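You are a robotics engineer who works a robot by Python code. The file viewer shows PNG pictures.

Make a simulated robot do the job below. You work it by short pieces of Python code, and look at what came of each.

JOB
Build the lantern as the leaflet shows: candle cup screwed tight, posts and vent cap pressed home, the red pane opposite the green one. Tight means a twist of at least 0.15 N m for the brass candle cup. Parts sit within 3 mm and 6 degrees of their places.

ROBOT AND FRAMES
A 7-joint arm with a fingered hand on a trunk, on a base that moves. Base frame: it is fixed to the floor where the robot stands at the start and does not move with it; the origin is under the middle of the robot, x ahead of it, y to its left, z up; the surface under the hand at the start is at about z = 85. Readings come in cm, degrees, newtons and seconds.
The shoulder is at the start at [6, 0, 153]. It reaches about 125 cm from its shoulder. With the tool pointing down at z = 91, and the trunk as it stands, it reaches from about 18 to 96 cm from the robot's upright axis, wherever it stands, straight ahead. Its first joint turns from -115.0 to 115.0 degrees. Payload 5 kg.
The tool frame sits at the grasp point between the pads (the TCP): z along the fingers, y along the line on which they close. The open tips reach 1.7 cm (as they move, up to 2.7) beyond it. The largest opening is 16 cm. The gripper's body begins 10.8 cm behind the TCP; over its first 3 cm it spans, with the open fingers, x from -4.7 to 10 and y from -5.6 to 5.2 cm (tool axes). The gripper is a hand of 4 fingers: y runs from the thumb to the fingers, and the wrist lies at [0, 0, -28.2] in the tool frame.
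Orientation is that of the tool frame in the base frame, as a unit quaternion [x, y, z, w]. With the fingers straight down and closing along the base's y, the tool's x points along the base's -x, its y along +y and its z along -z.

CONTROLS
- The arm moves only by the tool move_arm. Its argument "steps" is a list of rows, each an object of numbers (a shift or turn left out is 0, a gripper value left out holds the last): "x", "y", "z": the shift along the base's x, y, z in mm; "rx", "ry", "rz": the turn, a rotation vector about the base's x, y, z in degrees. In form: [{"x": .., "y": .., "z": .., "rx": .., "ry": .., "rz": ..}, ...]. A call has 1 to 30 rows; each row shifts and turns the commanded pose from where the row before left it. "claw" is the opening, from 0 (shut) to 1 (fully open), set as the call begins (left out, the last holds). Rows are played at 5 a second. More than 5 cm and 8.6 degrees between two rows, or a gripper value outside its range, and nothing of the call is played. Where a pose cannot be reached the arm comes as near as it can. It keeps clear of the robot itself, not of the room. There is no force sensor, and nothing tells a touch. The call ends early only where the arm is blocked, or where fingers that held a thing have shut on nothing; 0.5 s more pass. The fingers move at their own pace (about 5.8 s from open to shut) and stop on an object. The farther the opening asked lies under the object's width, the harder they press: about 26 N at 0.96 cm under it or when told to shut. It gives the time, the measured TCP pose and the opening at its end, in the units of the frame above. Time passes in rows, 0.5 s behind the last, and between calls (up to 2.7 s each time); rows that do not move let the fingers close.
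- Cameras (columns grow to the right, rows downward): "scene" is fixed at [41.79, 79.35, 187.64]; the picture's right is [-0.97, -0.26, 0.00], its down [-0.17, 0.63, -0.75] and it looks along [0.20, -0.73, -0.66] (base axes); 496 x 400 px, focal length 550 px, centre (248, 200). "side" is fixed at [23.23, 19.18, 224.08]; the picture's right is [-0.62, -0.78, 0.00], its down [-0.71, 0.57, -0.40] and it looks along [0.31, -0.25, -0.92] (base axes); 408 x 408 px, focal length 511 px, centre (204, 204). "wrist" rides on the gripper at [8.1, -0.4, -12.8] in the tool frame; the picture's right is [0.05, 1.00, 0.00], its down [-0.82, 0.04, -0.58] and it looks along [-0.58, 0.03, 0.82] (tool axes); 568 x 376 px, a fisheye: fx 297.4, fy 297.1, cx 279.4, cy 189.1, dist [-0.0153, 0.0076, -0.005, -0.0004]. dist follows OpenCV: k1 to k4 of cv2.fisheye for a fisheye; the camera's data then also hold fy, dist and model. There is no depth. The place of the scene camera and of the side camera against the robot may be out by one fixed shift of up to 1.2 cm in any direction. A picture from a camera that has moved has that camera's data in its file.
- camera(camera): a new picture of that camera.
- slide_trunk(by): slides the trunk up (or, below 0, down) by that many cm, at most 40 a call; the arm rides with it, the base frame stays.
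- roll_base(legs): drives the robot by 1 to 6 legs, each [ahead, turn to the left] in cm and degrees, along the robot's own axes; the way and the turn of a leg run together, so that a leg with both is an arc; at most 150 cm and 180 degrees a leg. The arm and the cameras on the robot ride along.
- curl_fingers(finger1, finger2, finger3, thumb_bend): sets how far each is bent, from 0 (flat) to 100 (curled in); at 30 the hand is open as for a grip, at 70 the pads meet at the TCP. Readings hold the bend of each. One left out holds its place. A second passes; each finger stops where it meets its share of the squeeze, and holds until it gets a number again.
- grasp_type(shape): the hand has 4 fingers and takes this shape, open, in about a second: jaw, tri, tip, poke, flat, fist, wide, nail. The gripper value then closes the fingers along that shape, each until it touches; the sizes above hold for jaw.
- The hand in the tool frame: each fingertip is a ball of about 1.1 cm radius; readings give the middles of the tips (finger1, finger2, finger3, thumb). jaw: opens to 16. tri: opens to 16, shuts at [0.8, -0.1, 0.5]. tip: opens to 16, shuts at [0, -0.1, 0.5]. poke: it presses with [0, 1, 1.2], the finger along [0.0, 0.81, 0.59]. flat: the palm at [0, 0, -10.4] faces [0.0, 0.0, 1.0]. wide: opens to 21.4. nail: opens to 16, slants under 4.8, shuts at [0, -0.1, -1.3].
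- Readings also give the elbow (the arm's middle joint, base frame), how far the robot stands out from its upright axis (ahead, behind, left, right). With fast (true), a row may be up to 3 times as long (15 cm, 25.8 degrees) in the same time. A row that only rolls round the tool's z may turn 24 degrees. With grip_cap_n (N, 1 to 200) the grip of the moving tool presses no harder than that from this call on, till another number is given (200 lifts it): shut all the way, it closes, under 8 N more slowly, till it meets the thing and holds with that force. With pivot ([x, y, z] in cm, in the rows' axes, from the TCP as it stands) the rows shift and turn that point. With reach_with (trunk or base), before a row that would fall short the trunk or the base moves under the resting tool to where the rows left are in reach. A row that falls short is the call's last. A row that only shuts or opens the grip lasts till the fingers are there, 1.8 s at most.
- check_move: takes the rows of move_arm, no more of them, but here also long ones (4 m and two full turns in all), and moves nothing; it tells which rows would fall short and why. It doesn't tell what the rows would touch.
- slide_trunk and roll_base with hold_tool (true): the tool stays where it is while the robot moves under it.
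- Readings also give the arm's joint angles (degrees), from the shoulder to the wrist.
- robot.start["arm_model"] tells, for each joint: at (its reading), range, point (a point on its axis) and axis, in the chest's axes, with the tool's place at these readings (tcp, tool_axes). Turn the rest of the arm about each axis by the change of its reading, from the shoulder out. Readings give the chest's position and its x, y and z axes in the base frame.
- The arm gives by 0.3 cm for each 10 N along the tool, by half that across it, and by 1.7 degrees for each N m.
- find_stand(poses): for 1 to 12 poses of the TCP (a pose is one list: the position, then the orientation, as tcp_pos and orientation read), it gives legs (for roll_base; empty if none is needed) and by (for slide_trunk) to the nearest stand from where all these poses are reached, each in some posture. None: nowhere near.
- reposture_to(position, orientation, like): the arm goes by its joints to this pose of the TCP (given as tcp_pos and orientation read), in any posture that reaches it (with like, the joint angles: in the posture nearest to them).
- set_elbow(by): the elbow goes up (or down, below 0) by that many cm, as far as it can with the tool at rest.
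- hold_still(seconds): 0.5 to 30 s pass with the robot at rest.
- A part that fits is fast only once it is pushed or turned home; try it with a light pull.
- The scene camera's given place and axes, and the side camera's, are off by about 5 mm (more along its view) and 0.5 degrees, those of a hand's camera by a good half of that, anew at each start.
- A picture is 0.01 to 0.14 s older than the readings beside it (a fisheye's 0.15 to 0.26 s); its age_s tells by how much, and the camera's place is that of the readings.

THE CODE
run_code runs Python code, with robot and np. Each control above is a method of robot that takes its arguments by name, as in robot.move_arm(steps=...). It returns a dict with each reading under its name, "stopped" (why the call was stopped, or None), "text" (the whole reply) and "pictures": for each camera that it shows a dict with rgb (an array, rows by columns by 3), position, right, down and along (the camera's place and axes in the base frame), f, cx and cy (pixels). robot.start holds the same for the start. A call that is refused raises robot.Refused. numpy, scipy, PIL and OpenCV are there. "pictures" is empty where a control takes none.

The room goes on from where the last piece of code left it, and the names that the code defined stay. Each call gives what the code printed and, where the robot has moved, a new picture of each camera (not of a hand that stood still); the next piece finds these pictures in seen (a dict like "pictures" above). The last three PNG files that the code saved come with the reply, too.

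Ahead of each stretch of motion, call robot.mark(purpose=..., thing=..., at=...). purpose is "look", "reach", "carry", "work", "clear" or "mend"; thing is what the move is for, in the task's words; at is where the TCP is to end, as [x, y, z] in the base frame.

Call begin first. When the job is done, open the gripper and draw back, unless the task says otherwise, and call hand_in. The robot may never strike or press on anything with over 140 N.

Request:
begin()

```text
The code runs in /workdir/runs/start0.
clock: 0.0
tcp_pos: [38.02, -63.4, 114.56]
orientation: [0.0, 1.0, 0.0, 0.001]
finger_gap: 16.01
shape: jaw
bend: [30.0, 30.0, 30.0, 30.0]
fingertips: [[3.01, 8.95, 0.78], [0.05, 9.03, 0.68], [-2.97, 8.99, 0.72], [0.02, -9.24, 0.36]]
joint angles: [79.3, 56.7, 23.4, 93.5, -33.6, 37.1, -127.9]
elbow: [15.95, -42.9, 176.97]
trunk travel left (down, up): [-88.5, 10.5]
robot x, y, heading: [-0.08, 0.07, -0.0]
stands out: [44.9, 31.1, 35.0, 74.3]
chest position: [-0.67, 0.07, 153.12]
chest axes: [[1.0, 0.0, 0.0038], [0.0, 1.0, -0.0002], [-0.0038, 0.0002, 1.0]]
at 0 s; pictures: scene, wrist, side
```

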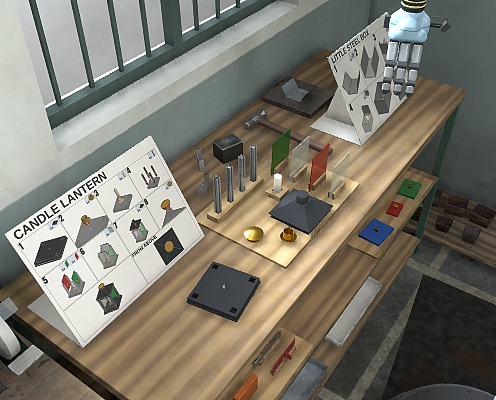

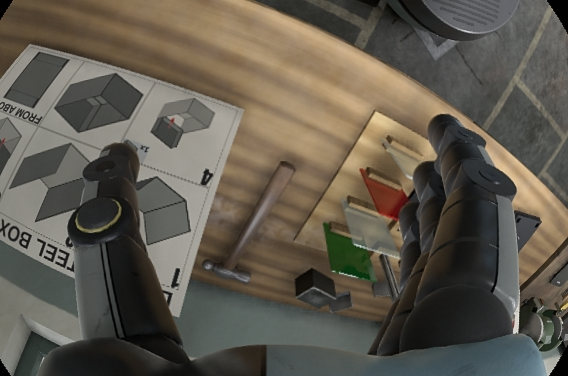

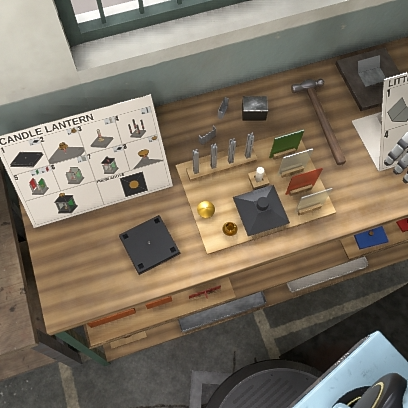

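```python
from PIL import Image
import cv2
print(robot.start.keys())
print(robot.start['text'])
print(robot.start['arm_model'])
P=robot.start['pictures']
for k,v in P.items():
    print(k,{a:b for a,b in v.items() if a!='rgb'})
def crop(p,box,s,name):
    rgb=p['rgb'] if isinstance(p,dict) else p
    im=Image.fromarray(np.asarray(rgb).astype(np.uint8)).crop(box)
    im=im.resize((int(im.width*s),int(im.height*s)),Image.LANCZOS); im.save(name)
crop(P['scene'],(0,130,210,350),5,'a.png')
crop(P['side'],(0,85,185,235),6,'b.png')
crop(P['scene'],(180,115,370,330),5,'c.png')
```

```text
dict_keys(['stopped', 'text', 'clock', 'tcp_pos', 'orientation', 'finger_gap', 'shape', 'bend', 'fingertips', 'joint angles', 'elbow', 'trunk travel left (down, up)', 'robot x, y, heading', 'stands out', 'chest position', 'chest axes', 'pictures', 'arm_model'])
clock: 0.0
tcp_pos: [38.02, -63.4, 114.56]
orientation: [0.0, 1.0, 0.0, 0.001]
finger_gap: 16.01
shape: jaw
bend: [30.0, 30.0, 30.0, 30.0]
fingertips: [[3.01, 8.95, 0.78], [0.05, 9.03, 0.68], [-2.97, 8.99, 0.72], [0.02, -9.24, 0.36]]
joint angles: [79.3, 56.7, 23.4, 93.5, -33.6, 37.1, -127.9]
elbow: [15.95, -42.9, 176.97]
trunk travel left (down, up): [-88.5, 10.5]
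robot x, y, heading: [-0.08, 0.07, -0.0]
stands out: [44.9, 31.1, 35.0, 74.3]
chest position: [-0.67, 0.07, 153.12]
chest axes: [[1.0, 0.0, 0.0038], [0.0, 1.0, -0.0002], [-0.0038, 0.0002, 1.0]]
{'at': [79.26, 56.69, 23.43, 93.47, -33.65, 37.1, -127.9], 'range': [[-112.0, 112.0], [-18.0, 155.0], [-147.0, 147.0], [2.0, 147.0], [-164.0, 164.0], [-115.0, 115.0], [-172.0, 172.0]], 'point': [[6.55, -0.02, -10.1], [6.59, -0.03, -0.1], [8.95, -12.32, 8.11], [16.54, -42.84, 23.96], [24.3, -51.95, 14.32], [39.06, -63.55, -10.77], [39.01, -63.55, -17.77]], 'axis': [[-0.0038, 0.0002, -1.0], [0.9825, 0.1863, -0.0037], [0.1578, -0.8212, 0.5484], [0.8621, 0.3854, 0.329], [0.4711, -0.3704, -0.8006], [0.6143, 0.7891, -0.0036], [-0.0062, 0.0002, -1.0]], 'slides': [False, False, False, False, False, False, False], 'tcp': [38.88, -63.55, -38.94], 'tool_axes': [[-1.0, -0.0001, 0.0062], [-0.0001, 1.0, 0.0002], [-0.0062, 0.0002, -1.0]]}
scene {'position': array([ 41.79,  79.35, 187.64]), 'right': array([-0.9654, -0.2609,  0.    ]), 'down': array([-0.1713,  0.634 , -0.7541]), 'along': array([ 0.1968, -0.728 , -0.6567]), 'f': 549.5, 'cx': 248.0, 'cy': 200.0, 'age_s': 0.041}
wrist {'position': array([ 29.91, -63.88, 127.43]), 'right': array([-5.320e-02,  9.986e-01, -5.000e-04]), 'down': array([0.8145, 0.0437, 0.5785]), 'along': array([ 0.5776,  0.0304, -0.8157]), 'f': 297.4, 'cx': 279.4, 'cy': 189.1, 'fy': 297.1, 'dist': array([-0.0153,  0.0076, -0.005 , -0.0004]), 'model': 'fisheye', 'age_s': 0.238}
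side {'position': array([ 23.23,  19.18, 224.08]), 'right': array([-0.6242, -0.7812,  0.    ]), 'down': array([-0.715 ,  0.5713, -0.4031]), 'along': array([ 0.3149, -0.2516, -0.9152]), 'f': 511.1, 'cx': 204.0, 'cy': 204.0, 'age_s': 0.049}
at 0 s; pictures: a.png, b.png, c.png
```

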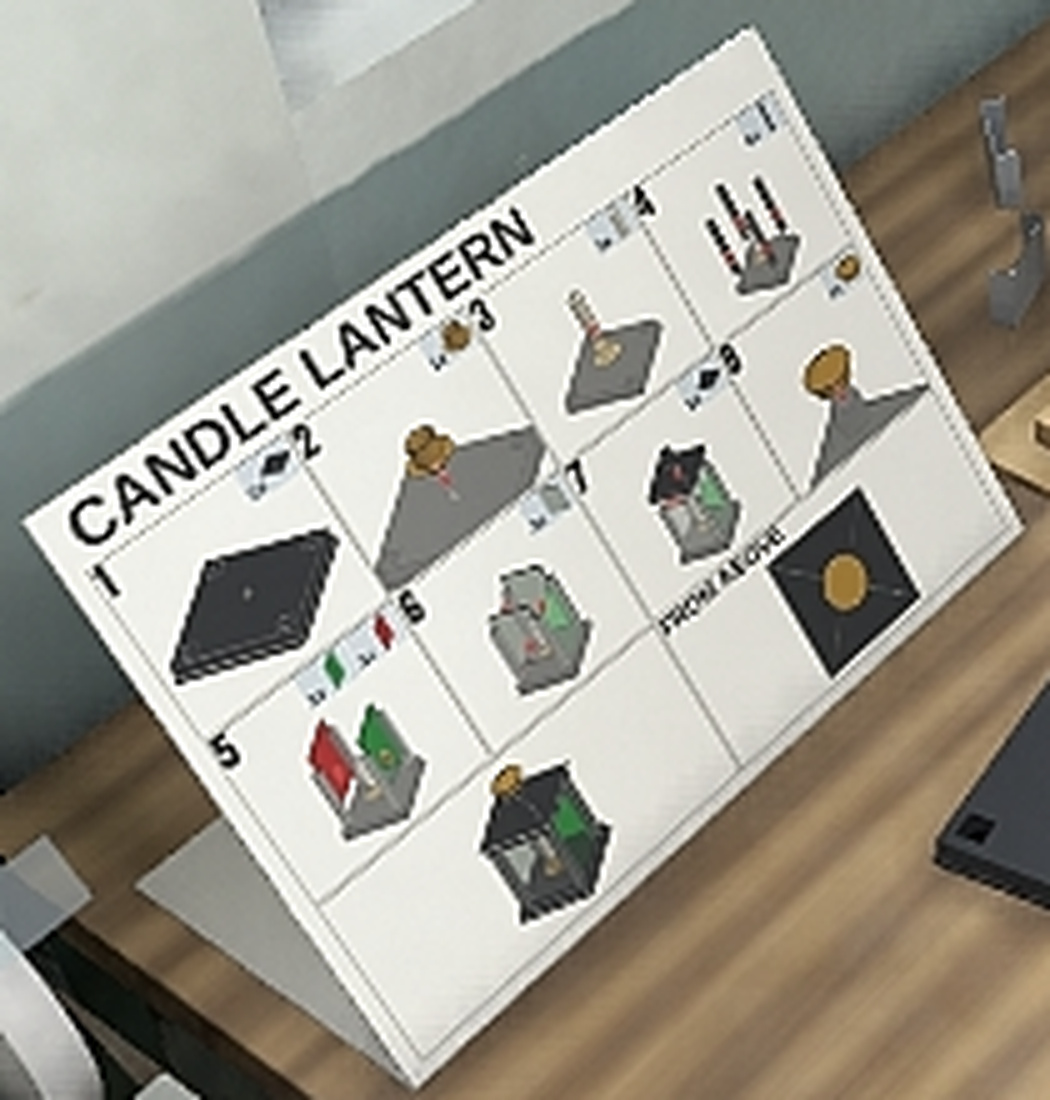

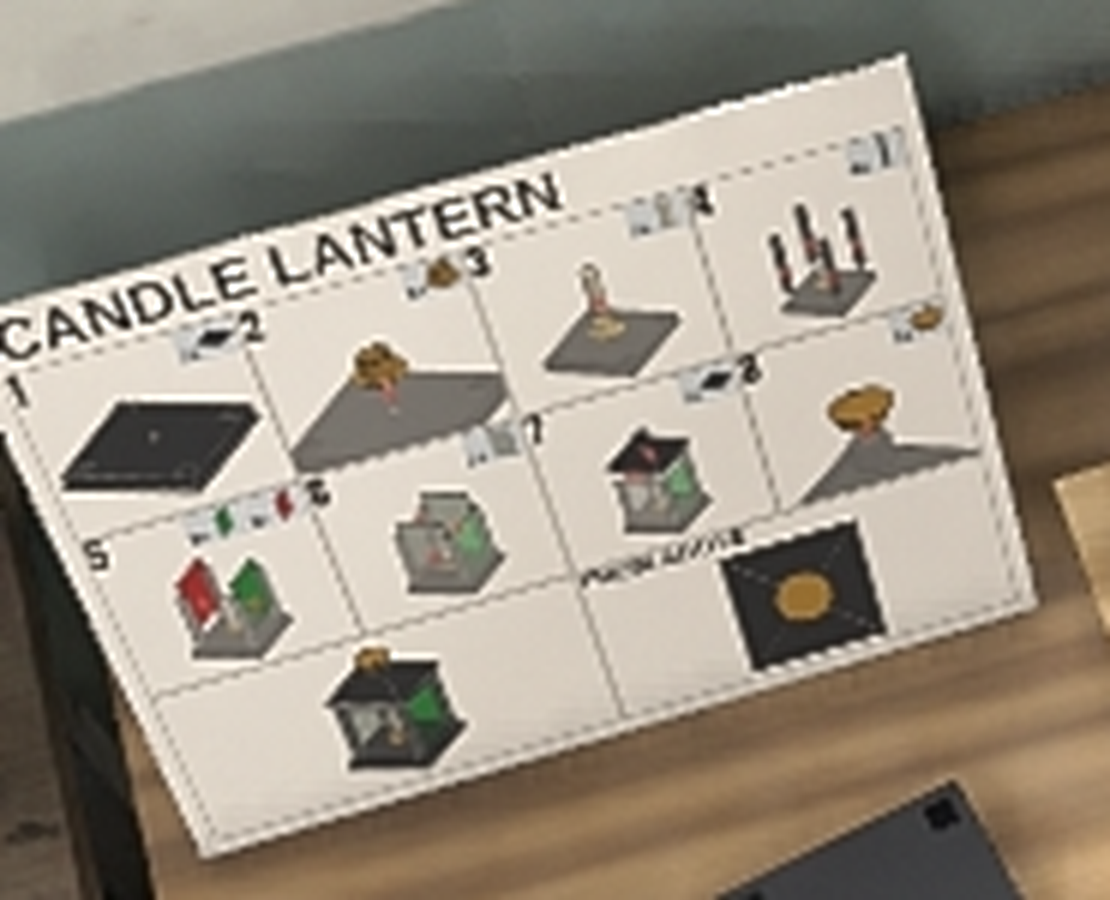

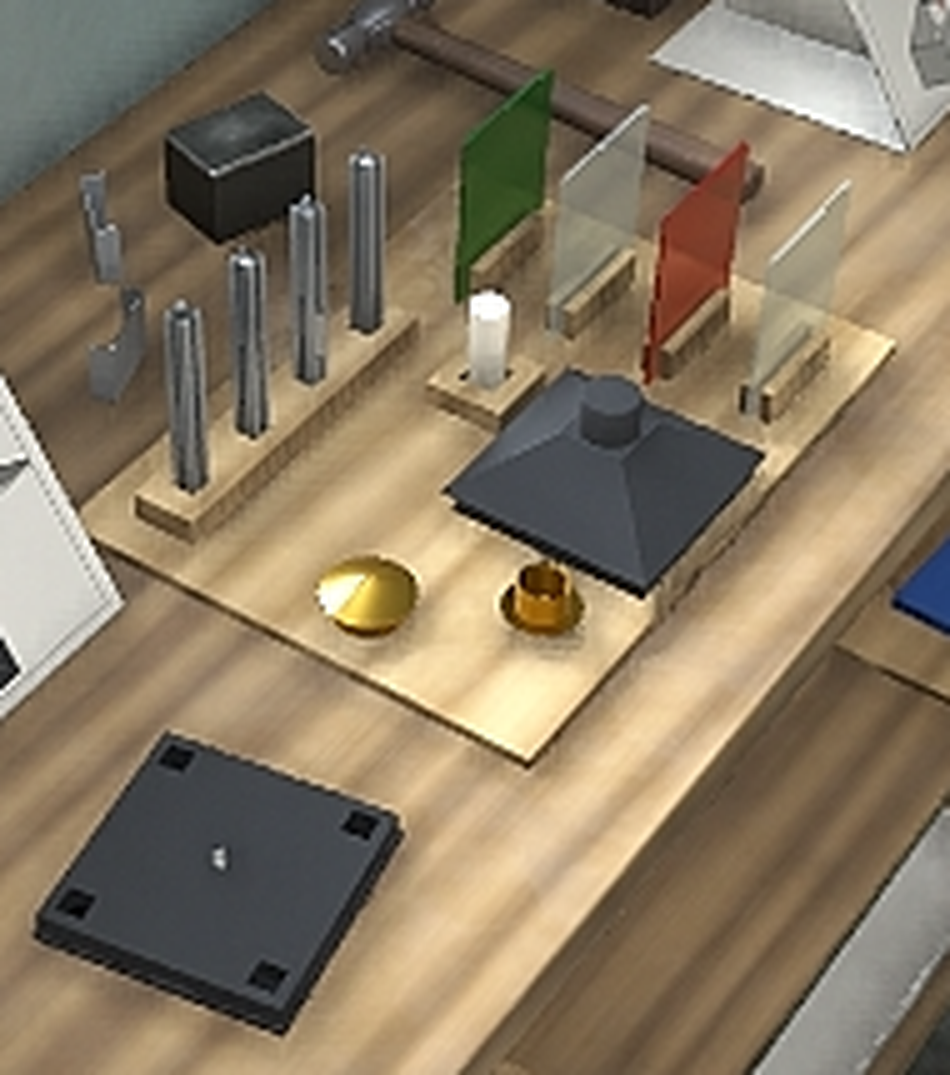

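```python
crop(P['side'],(110,195,190,285),12,'a.png')
crop(P['side'],(170,120,345,260),7,'b.png')
crop(P['scene'],(180,252,270,332),12,'c.png')
```

```text
at 0 s; pictures: a.png, b.png, c.png
```

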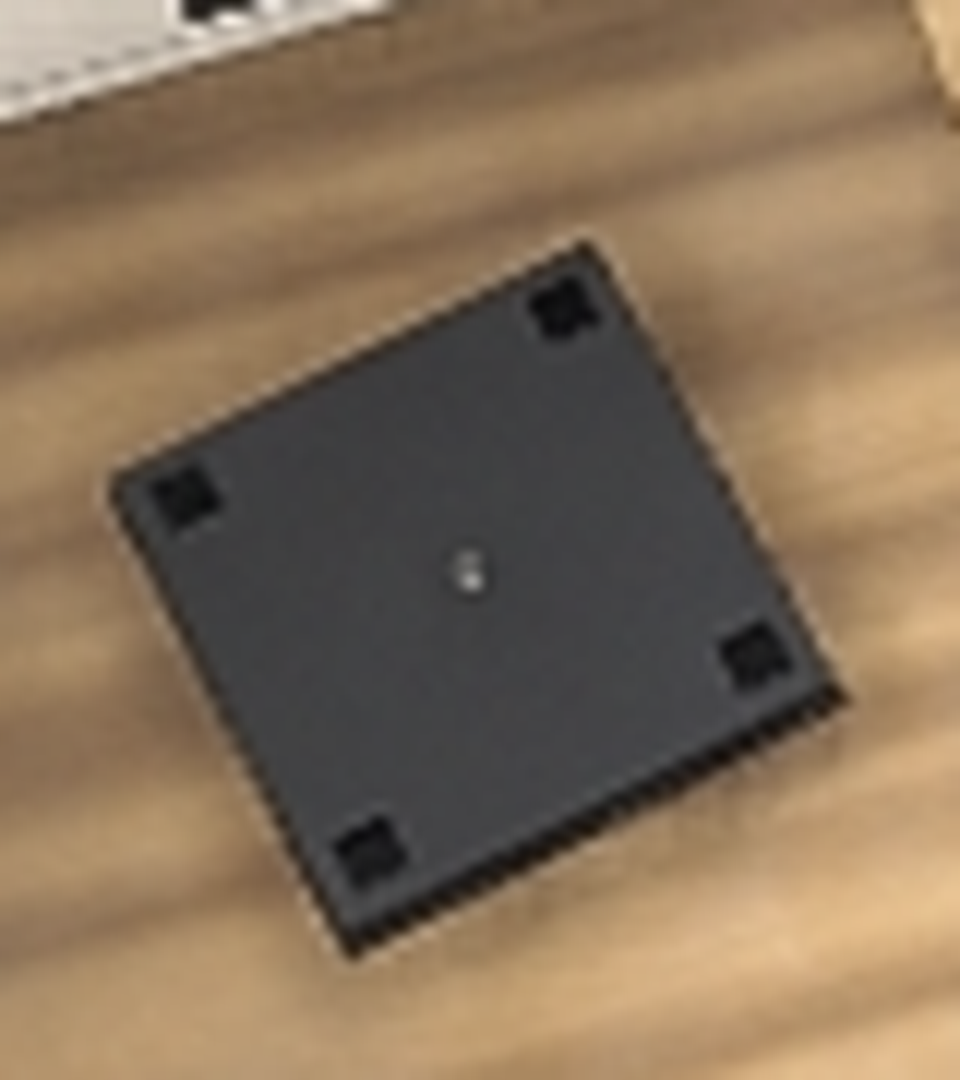

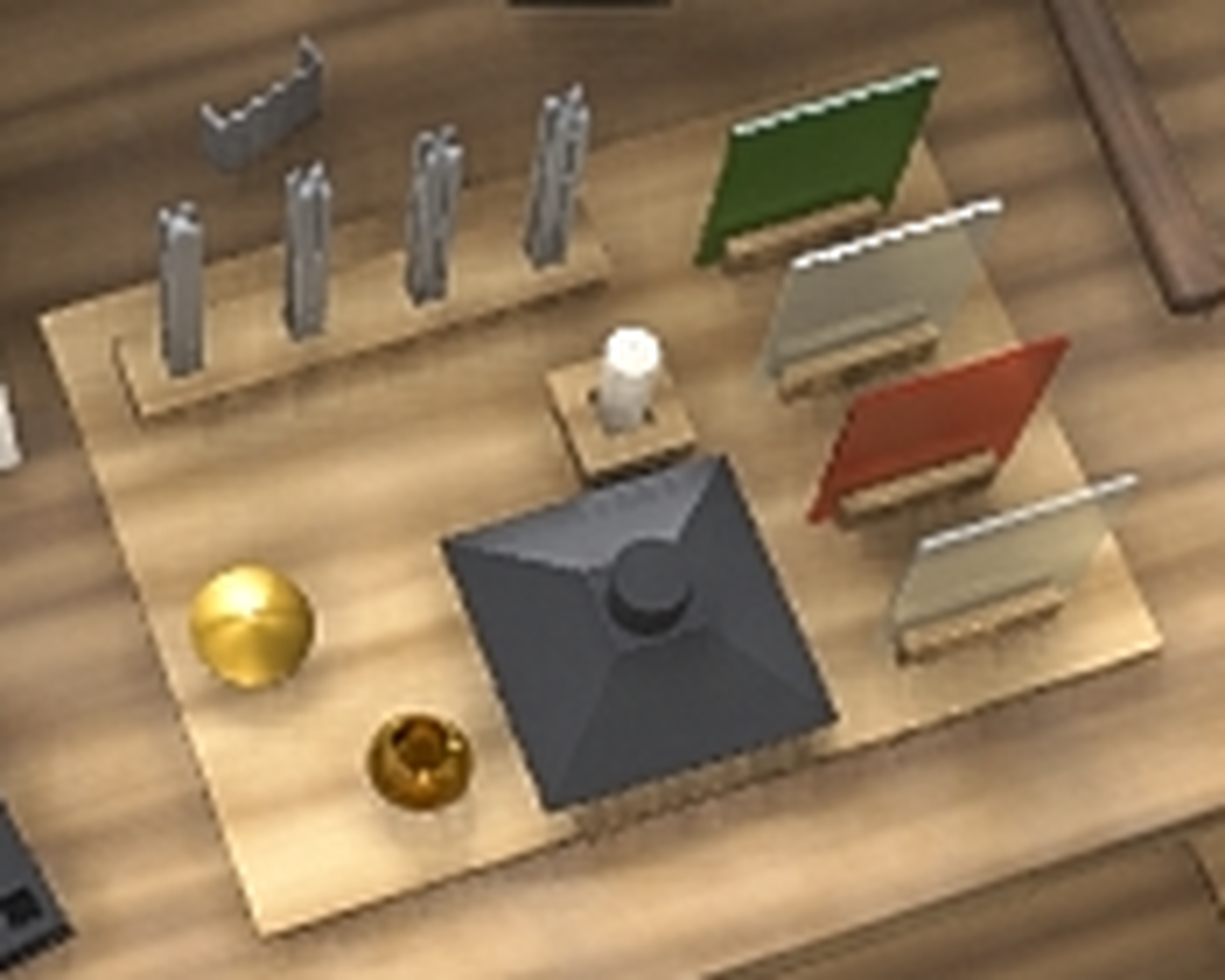

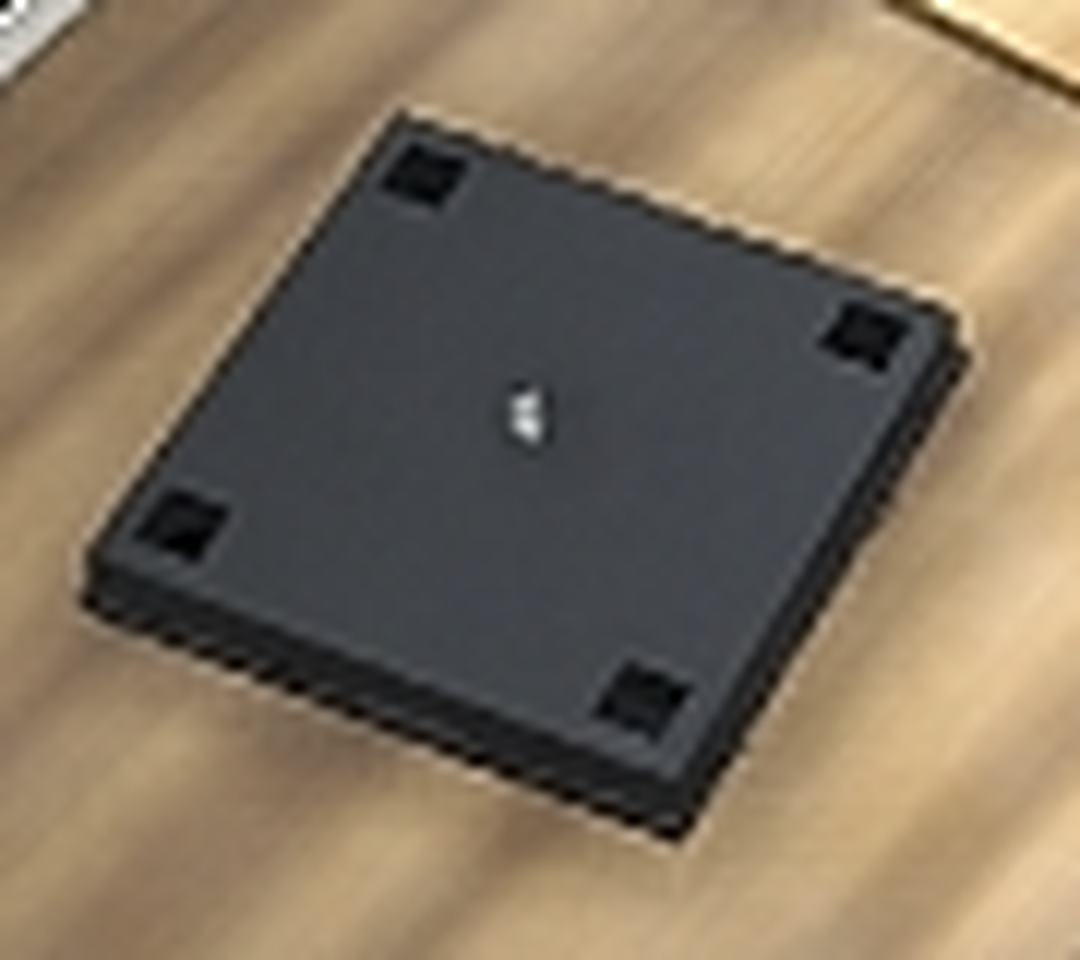

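```python
from scipy.spatial.transform import Rotation as Rot
from scipy.optimize import least_squares
np.set_printoptions(precision=3,suppress=True,linewidth=150)
def axes(p): return np.array([p['right'],p['down'],p['along']],float)
def ray(p,uv):
    u,v=uv
    if p.get('model')=='fisheye':
        x=(u-p['cx'])/p['f']; y=(v-p['cy'])/p['fy']; td=np.hypot(x,y); t=td; k=p['dist']
        for _ in range(20): t=td/(1+k[0]*t**2+k[1]*t**4+k[2]*t**6+k[3]*t**8)
        d=np.array([np.sin(t)*x/max(td,1e-9),np.sin(t)*y/max(td,1e-9),np.cos(t)])
    else:
        d=np.array([(u-p['cx'])/p['f'],(v-p['cy'])/p['f'],1.])
    d=d@axes(p); return np.array(p['position'],float),d/np.linalg.norm(d)
def proj(p,X):
    X=np.asarray(X,float); c=(X-np.array(p['position']))@axes(p).T
    if p.get('model')=='fisheye':
        r=np.hypot(c[...,0],c[...,1]); t=np.arctan2(r,c[...,2]); k=p['dist']
        td=t*(1+k[0]*t**2+k[1]*t**4+k[2]*t**6+k[3]*t**8); s=td/np.maximum(r,1e-9)
        return np.stack([p['cx']+p['f']*s*c[...,0],p['cy']+p['fy']*s*c[...,1]],-1)
    return np.stack([p['cx']+p['f']*c[...,0]/c[...,2],p['cy']+p['f']*c[...,1]/c[...,2]],-1)
def tri(*obs):
    A=np.zeros((3,3));b=np.zeros(3);R=[]
    for p,uv in obs:
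        o,d=ray(p,uv);M=np.eye(3)-np.outer(d,d);A+=M;b+=M@o;R.append((o,M))
    X=np.linalg.solve(A,b); return X,np.array([np.linalg.norm(M@(X-o)) for o,M in R])
def onz(p,uv,z):
    o,d=ray(p,uv); return o+d*(z-o[2])/d[2]
S0,D0,W0=P['scene'],P['side'],P['wrist']
a=lambda x,y:(110+x/12,195+y/12); b=lambda x,y:(170+x/7,120+y/7); c=lambda x,y:(180+x/12,252+y/12); e=lambda x,y:(180+x/5,115+y/5)
F={'h_far_right':(a(562,308),c(424,174)),'h_far_left':(a(187,495),c(182,524)),'h_near_left':(a(370,851),c(643,697)),'h_near_right':(a(756,657),c(866,336)),
'stud':(a(469,570),c(526,412)),
'post1':(b(180,213),e(182,312)),'post2':(b(308,177),e(246,257)),'post3':(b(437,140),e(307,205)),'post4':(b(565,102),e(366,157)),
'candle':(b(632,348),e(489,303)),'chim':(b(651,577),e(610,394)),'cap':(b(251,615),e(367,577)),'cup':(b(421,741),e(543,577)),
'roofa':(b(442,541),e(445,491)),'roofb':(b(722,454),e(569,368)),'roofc':(b(838,716),e(765,455)),'roofd':(b(548,810),e(644,587)),
'g1':(b(733,130),e(461,146)),'g2':(b(938,70),e(552,69)),'c1':(b(794,264),e(558,184)),'c2':(b(1002,203),e(647,105)),
'r1':(b(857,400),e(660,226)),'r2':(b(1069,338),e(747,141)),'d1':(b(921,545),e(766,268)),'d2':(b(1137,479),e(850,182)),
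'trayA':(b(40,320),e(76,526)),'trayB':(b(265,936),e(526,760)),'trayC':(b(1163,643),e(897,343))}
T0={}
for k,(d,s) in F.items():
    X,r=tri((D0,d),(S0,s));T0[k]=X;print(k,X,r)
```

```text
h_far_right [72.981 -3.967 89.93 ] [0.666 0.666]
h_far_left [74.696  5.605 89.879] [0.644 0.644]
h_near_left [65.091  7.331 90.008] [0.592 0.592]
h_near_right [63.405 -2.339 89.719] [0.589 0.589]
stud [69.062  1.626 90.246] [0.577 0.577]
post1 [ 78.298 -22.504 101.817] [0.864 0.864]
post2 [ 76.358 -27.334 102.07 ] [0.832 0.832]
post3 [ 74.487 -32.324 102.151] [0.805 0.805]
post4 [ 72.656 -37.408 102.084] [0.837 0.837]
candle [ 65.072 -35.125  95.349] [0.753 0.753]
chim [ 57.105 -28.988  95.569] [0.566 0.566]
cap [ 66.976 -16.859  91.312] [0.645 0.645]
cup [ 58.334 -18.537  91.925] [0.651 0.651]
roofa [ 64.991 -25.349  90.186] [0.693 0.693]
roofb [ 60.736 -36.951  90.22 ] [0.727 0.727]
roofc [ 49.177 -32.918  89.88 ] [0.704 0.704]
roofd [ 53.511 -21.184  89.914] [0.598 0.598]
g1 [ 68.568 -42.973  99.679] [0.723 0.723]
g2 [ 65.209 -50.996 100.23 ] [0.806 0.806]
c1 [ 62.568 -40.766  99.715] [0.637 0.637]
c2 [ 59.233 -48.801 100.203] [0.708 0.708]
r1 [ 56.607 -38.702  99.538] [0.662 0.662]
r2 [ 53.236 -46.634 100.286] [0.667 0.667]
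d1 [ 50.546 -36.377  99.629] [0.61 0.61]
d2 [ 47.275 -44.528 100.09 ] [0.647 0.647]
trayA [ 83.622 -18.955  89.109] [0.975 0.975]
trayB [56.932 -9.422 88.419] [0.493 0.493]
trayC [ 43.47  -46.068  88.471] [0.742 0.742]
at 0 s; pictures: none, as the robot has not moved
```

```python
from PIL import ImageDraw
def view(p,box,s,name,pts=None,lines=None,gamma=1.0,grid=False,interp=Image.BICUBIC):
    rgb=np.asarray(p['rgb']).astype(float)
    rgb=(255*(rgb/255)**gamma).clip(0,255).astype(np.uint8)
    box=tuple(int(round(x)) for x in box)
    im=Image.fromarray(rgb).crop(box); im=im.resize((int(im.width*s),int(im.height*s)),interp)
    d=ImageDraw.Draw(im); f=lambda uv:((uv[0]-box[0])*s,(uv[1]-box[1])*s)
    if grid:
        for u in range((box[0]//grid+1)*grid,box[2],grid):
            x=f((u,0))[0]; d.line([(x,0),(x,8)],fill=(255,255,0)); d.text((x+2,8),str(u),fill=(255,255,0))
        for v in range((box[1]//grid+1)*grid,box[3],grid):
            y=f((0,v))[1]; d.line([(0,y),(8,y)],fill=(255,255,0)); d.text((10,y-5),str(v),fill=(255,255,0))
    if pts is not None:
        for X in pts:
            x,y=f(proj(p,X) if len(X)==3 else X); d.ellipse([x-2,y-2,x+2,y+2],fill=(255,0,255))
    if lines is not None:
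        for L in lines:
            L=np.array(L); U=proj(p,L) if L.shape[1]==3 else L
            d.line([f(u) for u in U],fill=(0,255,255),width=1)
    if name: im.save(name)
    return im
def pose(r): return np.array(r['tcp_pos'],float),Rot.from_quat(r['orientation'])
def tipsW(r):
    t,R=pose(r); return t+R.apply(np.array(r['fingertips']))
def sphere_outline(p,C,rad):
    o=np.array(p['position']); d=C-o; L=np.linalg.norm(d); d/=L
    e1=np.cross(d,[0.3,0.5,0.8]);e1/=np.linalg.norm(e1);e2=np.cross(d,e1)
    cc=C-d*rad*rad/L; rr=rad*np.sqrt(1-(rad/L)**2); t=np.linspace(0,2*np.pi,40)
    return cc+rr*(np.outer(np.cos(t),e1)+np.outer(np.sin(t),e2))
r0=robot.start
view(W0,(0,0,568,376),2.5,'a.png',lines=[sphere_outline(W0,C,1.1) for C in tipsW(r0)],pts=list(T0.values()),gamma=0.7)
view(S0,(370,0,470,110),9,'b.png',lines=[sphere_outline(S0,C,1.1) for C in tipsW(r0)])
view(D0,(348,120,408,200),10,'c.png',lines=[sphere_outline(D0,C,1.1) for C in tipsW(r0)])
```

```text
at 0 s; pictures: a.png, b.png, c.png
```

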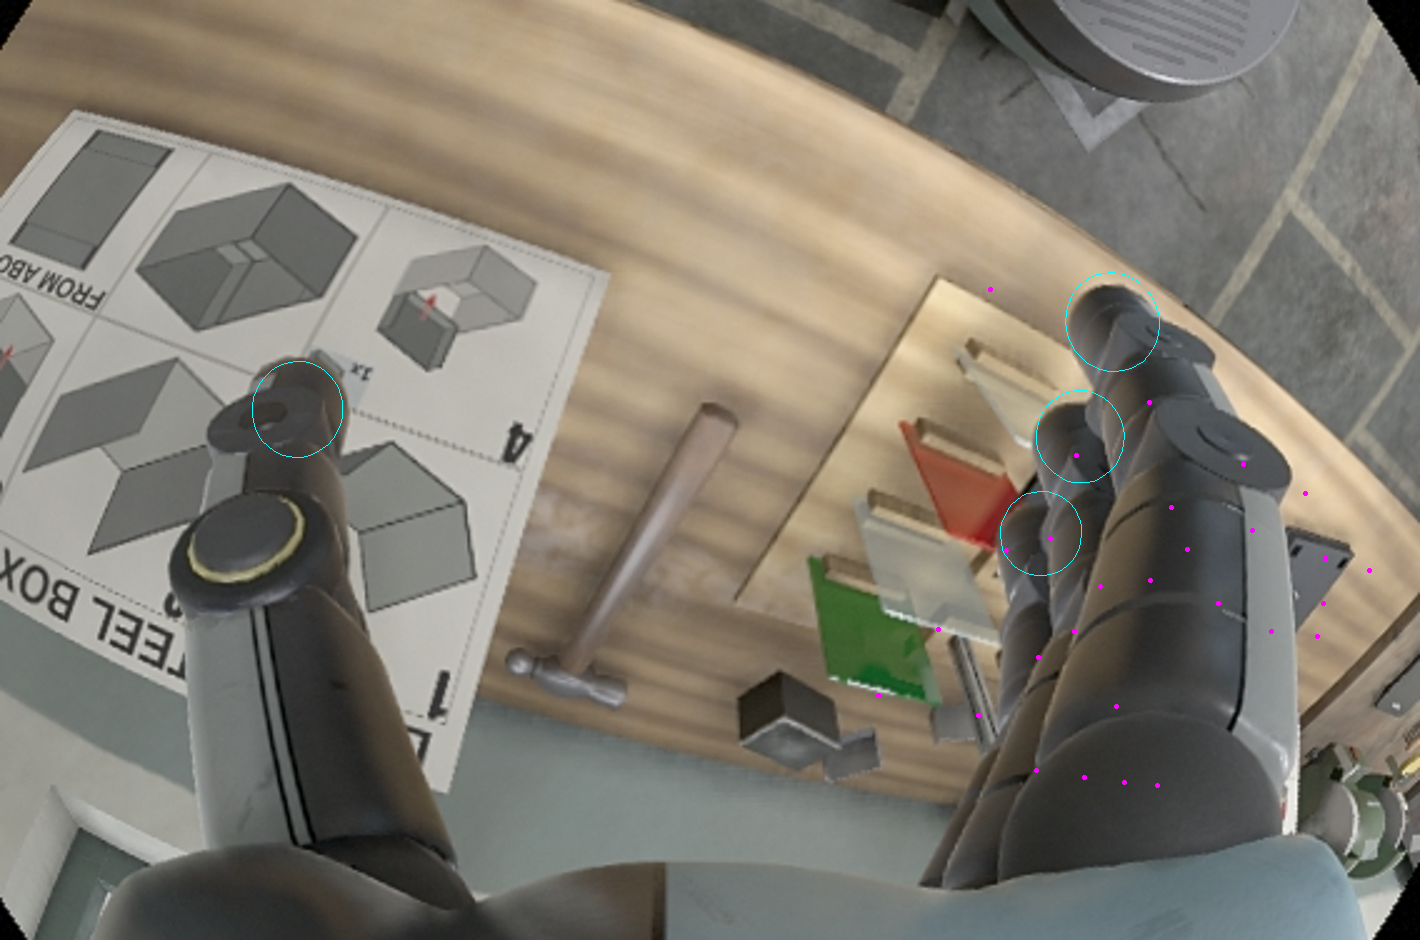

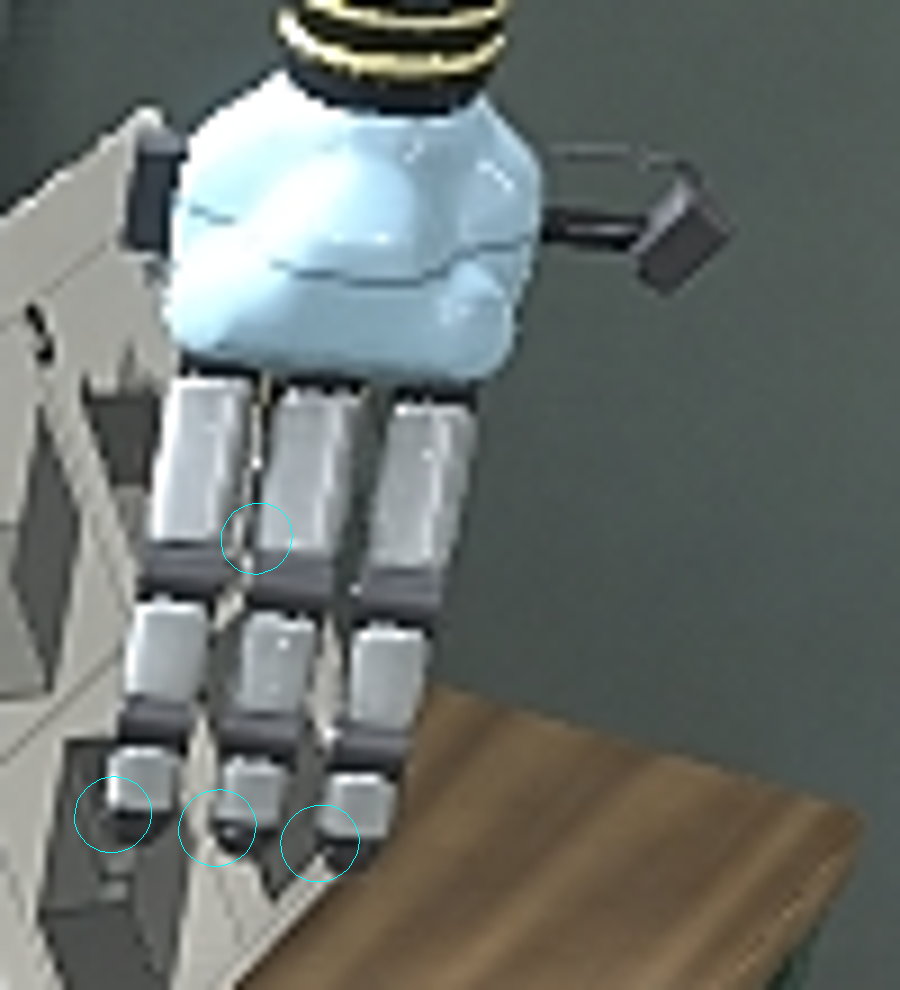

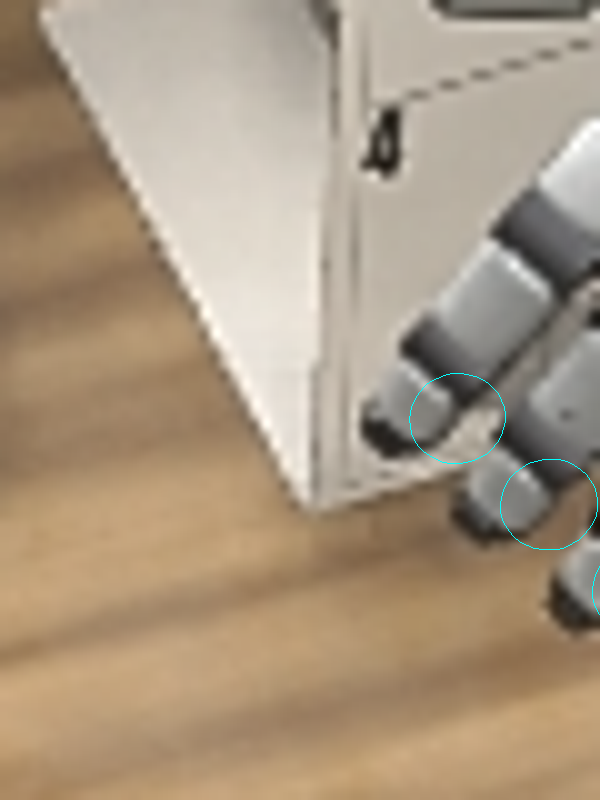

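```python
view(W0,(280,100,430,300),6,'a.png',gamma=0.8,grid=10)
view(D0,(260,60,408,230),7,'b.png',grid=10)
view(S0,(230,90,380,220),7,'c.png',grid=10)
```

```text
at 0 s; pictures: a.png, b.png, c.png
```

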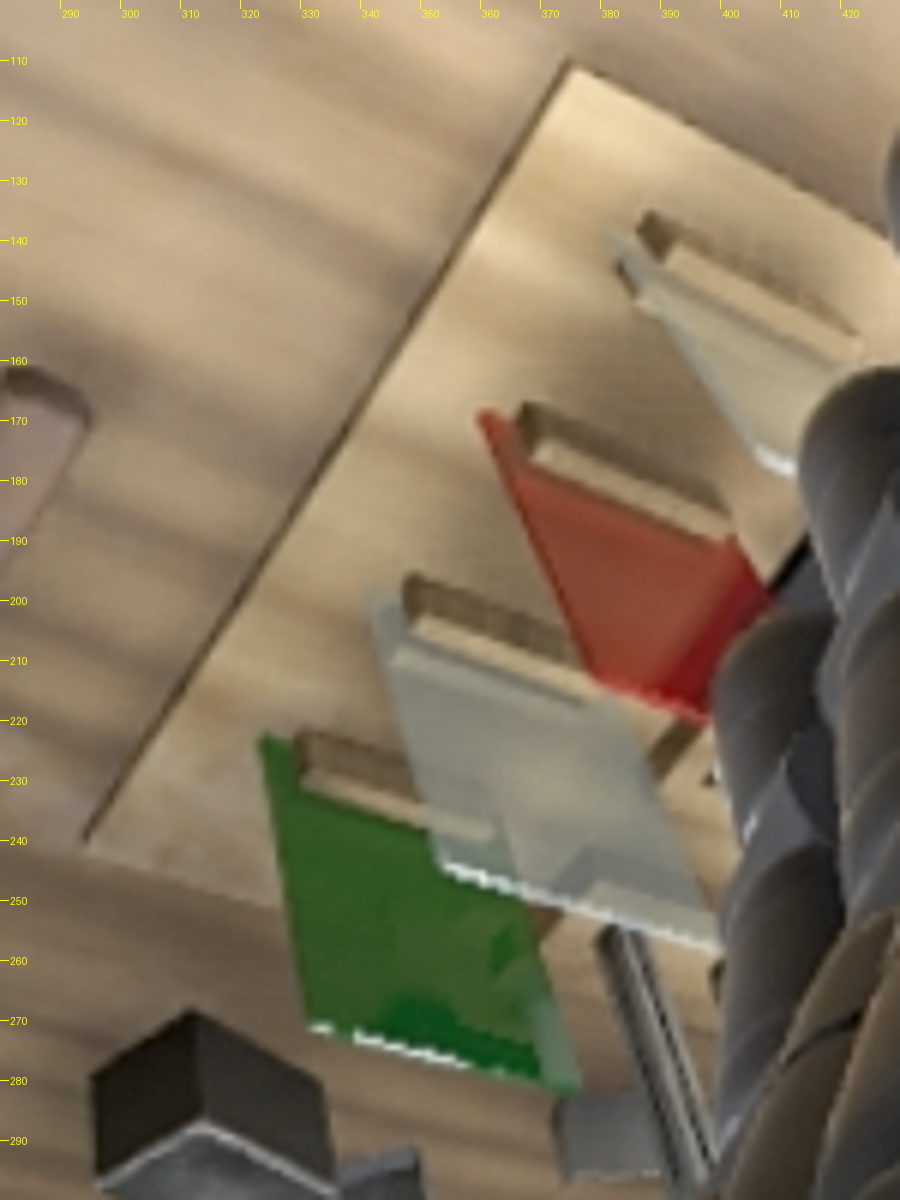

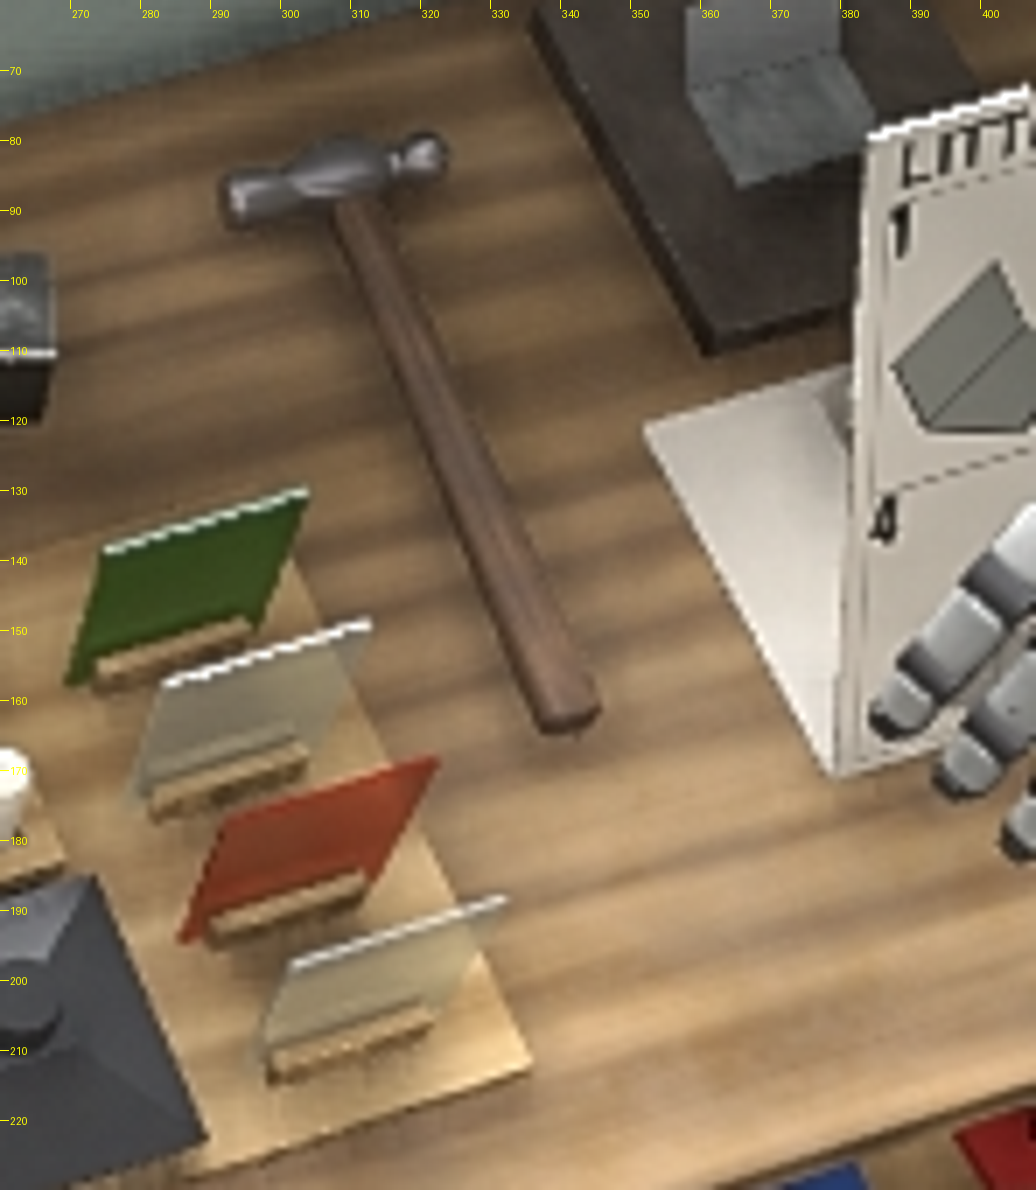

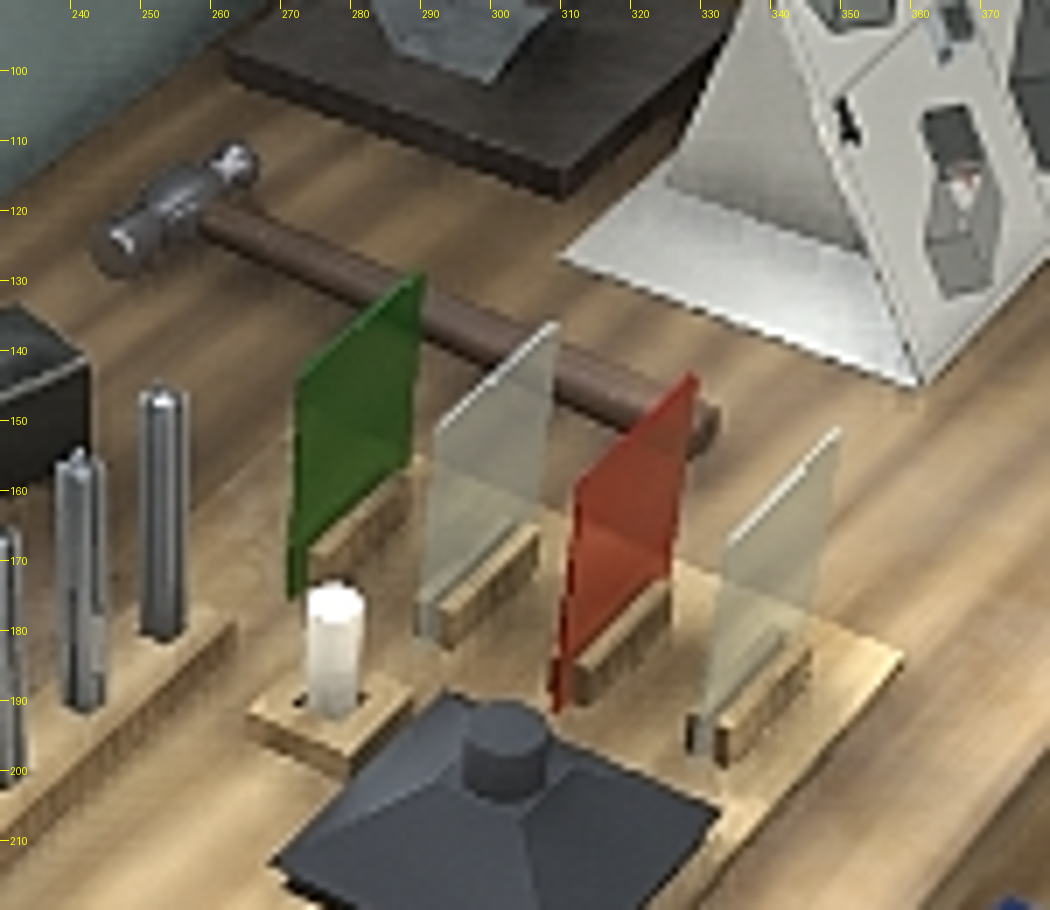

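```python
IM={'S0':('scene',S0),'D0':('side',D0),'W0':('wrist',W0)}
OBS=[]
for k,(d,s) in F.items(): OBS+= [('D0',k,d,0.4 if k[0]=='h' else 0.7),('S0',k,s,0.4 if k[0]=='h' else 0.7)]
OBS=[o for o in OBS if not(o[1]=='trayA' and o[0]=='S0')]
def add(im,box,s,d,sig=0.5):
    global OBS
    for k,(x,y) in d.items():
        OBS=[o for o in OBS if not(o[0]==im and o[1]==k)]
        OBS.append((im,k,(box[0]+x/s,box[1]+y/s),sig))
add('W0',(280,100),6,{'trayC':(573,64),'g2':(309,1026),'g1':(580,1090),'c2':(441,867),'r2':(595,680),'d2':(757,457)},0.7)
add('W0',(0,0),2.5,{'leafB':(611,272),'leafT':(446,794),'ham':(520,660)},0.8)
add('D0',(260,60),7,{'leafB':(836,777),'leafT':(868,136),'ham':(425,156)},0.6)
add('S0',(230,90),7,{'leafB':(921,388),'ham':(236,163)},0.6)
add('S0',(370,0),9,{'leafT':(150,107)},0.8)
KN={}
tw=tipsW(r0)
for i in range(3): KN['f%d_0'%i]=(tw[i],0.2)
add('S0',(370,0),9,{'f0_0':(354,822),'f1_0':(249,808),'f2_0':(140,795)},1.2)
add('D0',(348,120),10,{'f2_0':(410,412),'f1_0':(500,498)},1.2)
CAL={'scene':np.zeros(6),'side':np.zeros(6),'wrist':np.zeros(6)}
def corr(p,c,extra=None):
    # c: translation and rotation (deg) in the camera's own axes
    if extra is not None: c=c+extra
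    A=axes(p); q=dict(p); q['position']=np.array(p['position'])+c[:3]@A
    A2=Rot.from_rotvec(np.radians(c[3:6])).as_matrix().T@A
    q['right'],q['down'],q['along']=A2; return q
PT={};EX={}
def BA(cons=None,verbose=True,wp=0.04,wr=0.08):
    from collections import Counter
    cnt=Counter(o[1] for o in OBS)
    names=[k for k in cnt if cnt[k]>=2 or k in KN]
    for k in names:
        if k not in PT:
            PT[k]=KN[k][0] if k in KN else tri(*[(corr(IM[o[0]][1],CAL[IM[o[0]][0]]),o[2]) for o in OBS if o[1]==k])[0]
    ws=[k for k in IM if IM[k][0]=='wrist' and any(o[0]==k for o in OBS)]
    idx={k:i for i,k in enumerate(names)}
    by={im:[o for o in OBS if o[0]==im and o[1] in idx] for im in IM}
    by={im:(np.array([idx[o[1]] for o in L]),np.array([o[2] for o in L]),np.array([o[3] for o in L]),L) for im,L in by.items() if L}
    x0=np.concatenate([CAL['scene'],CAL['side'],CAL['wrist']]+[EX.get(w,np.zeros(6)) for w in ws]+[PT[k] for k in names])
    def un(x):
        return {'scene':x[:6],'side':x[6:12],'wrist':x[12:18]},{w:x[18+6*i:24+6*i] for i,w in enumerate(ws)},x[18+6*len(ws):].reshape(-1,3)
    def res(x):
        c,ex,X=un(x); r=[c['scene']/[1,1,1.2,.5,.5,.5],c['side']/[1,1,1.2,.5,.5,.5],c['wrist']/[.25,.25,.35,.3,.3,.3]]
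        r+=[ex[w]/[wp,wp,wp,wr,wr,wr] for w in ws]
        for im,(ii,uv,sg,L) in by.items():
            r.append(((proj(corr(IM[im][1],c[IM[im][0]],ex.get(im)),X[ii])-uv)/sg[:,None]).ravel())
        for k,(v,sg) in KN.items():
            if k in idx: r.append((X[idx[k]]-v)/sg)
        if cons: r.append(np.array(cons({k:X[i] for k,i in idx.items()},c)).ravel())
        return np.concatenate(r)
    s=least_squares(res,x0,loss='soft_l1',f_scale=2); c,ex,X=un(s.x)
    CAL.update(c);EX.update(ex)
    sd=np.sqrt(np.diag(np.linalg.pinv(s.jac.T@s.jac))); cs,_,Xs=un(sd)
    for k,i in idx.items(): PT[k]=X[i].copy()
    print('cost',s.cost,len(s.fun)-len(x0))
    for k in c: print(k,c[k],cs[k])
    if verbose:
        for k,i in idx.items(): print(k,X[i],Xs[i])
    for im,(ii,uv,sg,L) in by.items():
        d=proj(corr(IM[im][1],c[IM[im][0]],ex.get(im)),X[ii])-uv
        for o,dd in zip(L,d):
            if np.linalg.norm(dd)>2*o[3]: print('  big',im,o[1],dd)
def cam(k): return corr(IM[k][1],CAL[IM[k][0]],EX.get(k))
BA()
```

```text
cost 256.84716413501417 58
scene [-0.376 -0.496 -0.542 -0.343 -0.327  0.271] [0.728 0.742 0.952 0.276 0.268 0.345]
side [ 0.803 -0.173  0.428 -0.015  0.148  0.45 ] [0.725 0.639 0.832 0.277 0.286 0.297]
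wrist [-0.013 -0.142 -0.119  0.206 -0.226 -0.501] [0.228 0.213 0.267 0.269 0.291 0.318]
h_far_right [74.402 -5.735 86.615] [0.436 0.471 0.642]
h_far_left [76.234  4.055 86.513] [0.479 0.504 0.7  ]
h_near_left [66.315  5.898 86.733] [0.439 0.492 0.683]
h_near_right [64.529 -3.981 86.488] [0.398 0.457 0.624]
stud [70.389  0.029 86.978] [0.46  0.519 0.748]
post1 [ 79.688 -24.715  98.952] [0.431 0.501 0.622]
post2 [ 77.671 -29.645  99.212] [0.407 0.492 0.602]
post3 [ 75.728 -34.74   99.285] [0.387 0.489 0.586]
post4 [ 73.831 -39.944  99.189] [0.373 0.494 0.58 ]
candle [ 66.076 -37.557  92.255] [0.344 0.485 0.605]
chim [ 57.895 -31.159  92.607] [0.317 0.466 0.593]
cap [ 68.133 -18.872  88.119] [0.395 0.489 0.669]
cup [ 59.215 -20.498  88.83 ] [0.349 0.469 0.636]
roofa [ 66.062 -27.562  86.925] [0.372 0.488 0.656]
roofb [ 61.643 -39.422  86.928] [0.335 0.496 0.637]
roofc [ 49.764 -35.148  86.702] [0.297 0.469 0.616]
roofd [ 54.261 -23.167  86.769] [0.333 0.466 0.637]
g1 [ 69.4   -45.001  97.354] [0.318 0.319 0.382]
g2 [ 66.155 -53.7    97.467] [0.298 0.304 0.37 ]
c1 [ 63.45  -43.274  96.794] [0.319 0.484 0.568]
c2 [ 60.049 -51.455  97.39 ] [0.267 0.288 0.351]
r1 [ 57.326 -41.087  96.67 ] [0.289 0.463 0.551]
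r2 [ 53.885 -49.161  97.49 ] [0.242 0.276 0.335]
d1 [ 51.108 -38.626  96.832] [0.268 0.451 0.542]
d2 [ 47.785 -46.932  97.335] [0.224 0.27  0.325]
trayB [ 57.845 -11.171  85.21 ] [0.382 0.487 0.694]
trayC [ 43.791 -48.623  85.093] [0.244 0.291 0.41 ]
leafB [ 45.296 -68.751  84.585] [0.251 0.358 0.484]
leafT [ 58.477 -73.398 112.018] [0.517 0.332 0.44 ]
ham [ 79.803 -77.031  86.105] [0.431 0.474 0.54 ]
f0_0 [ 35.025 -54.461 113.793] [0.176 0.195 0.183]
f1_0 [ 38.    -54.337 113.872] [0.164 0.182 0.181]
f2_0 [ 41.039 -54.39  113.838] [0.166 0.182 0.181]
  big S0 leafT [-55.54   43.363]
  big D0 leafT [2.93  0.507]
at 0 s; pictures: none, as the robot has not moved
```

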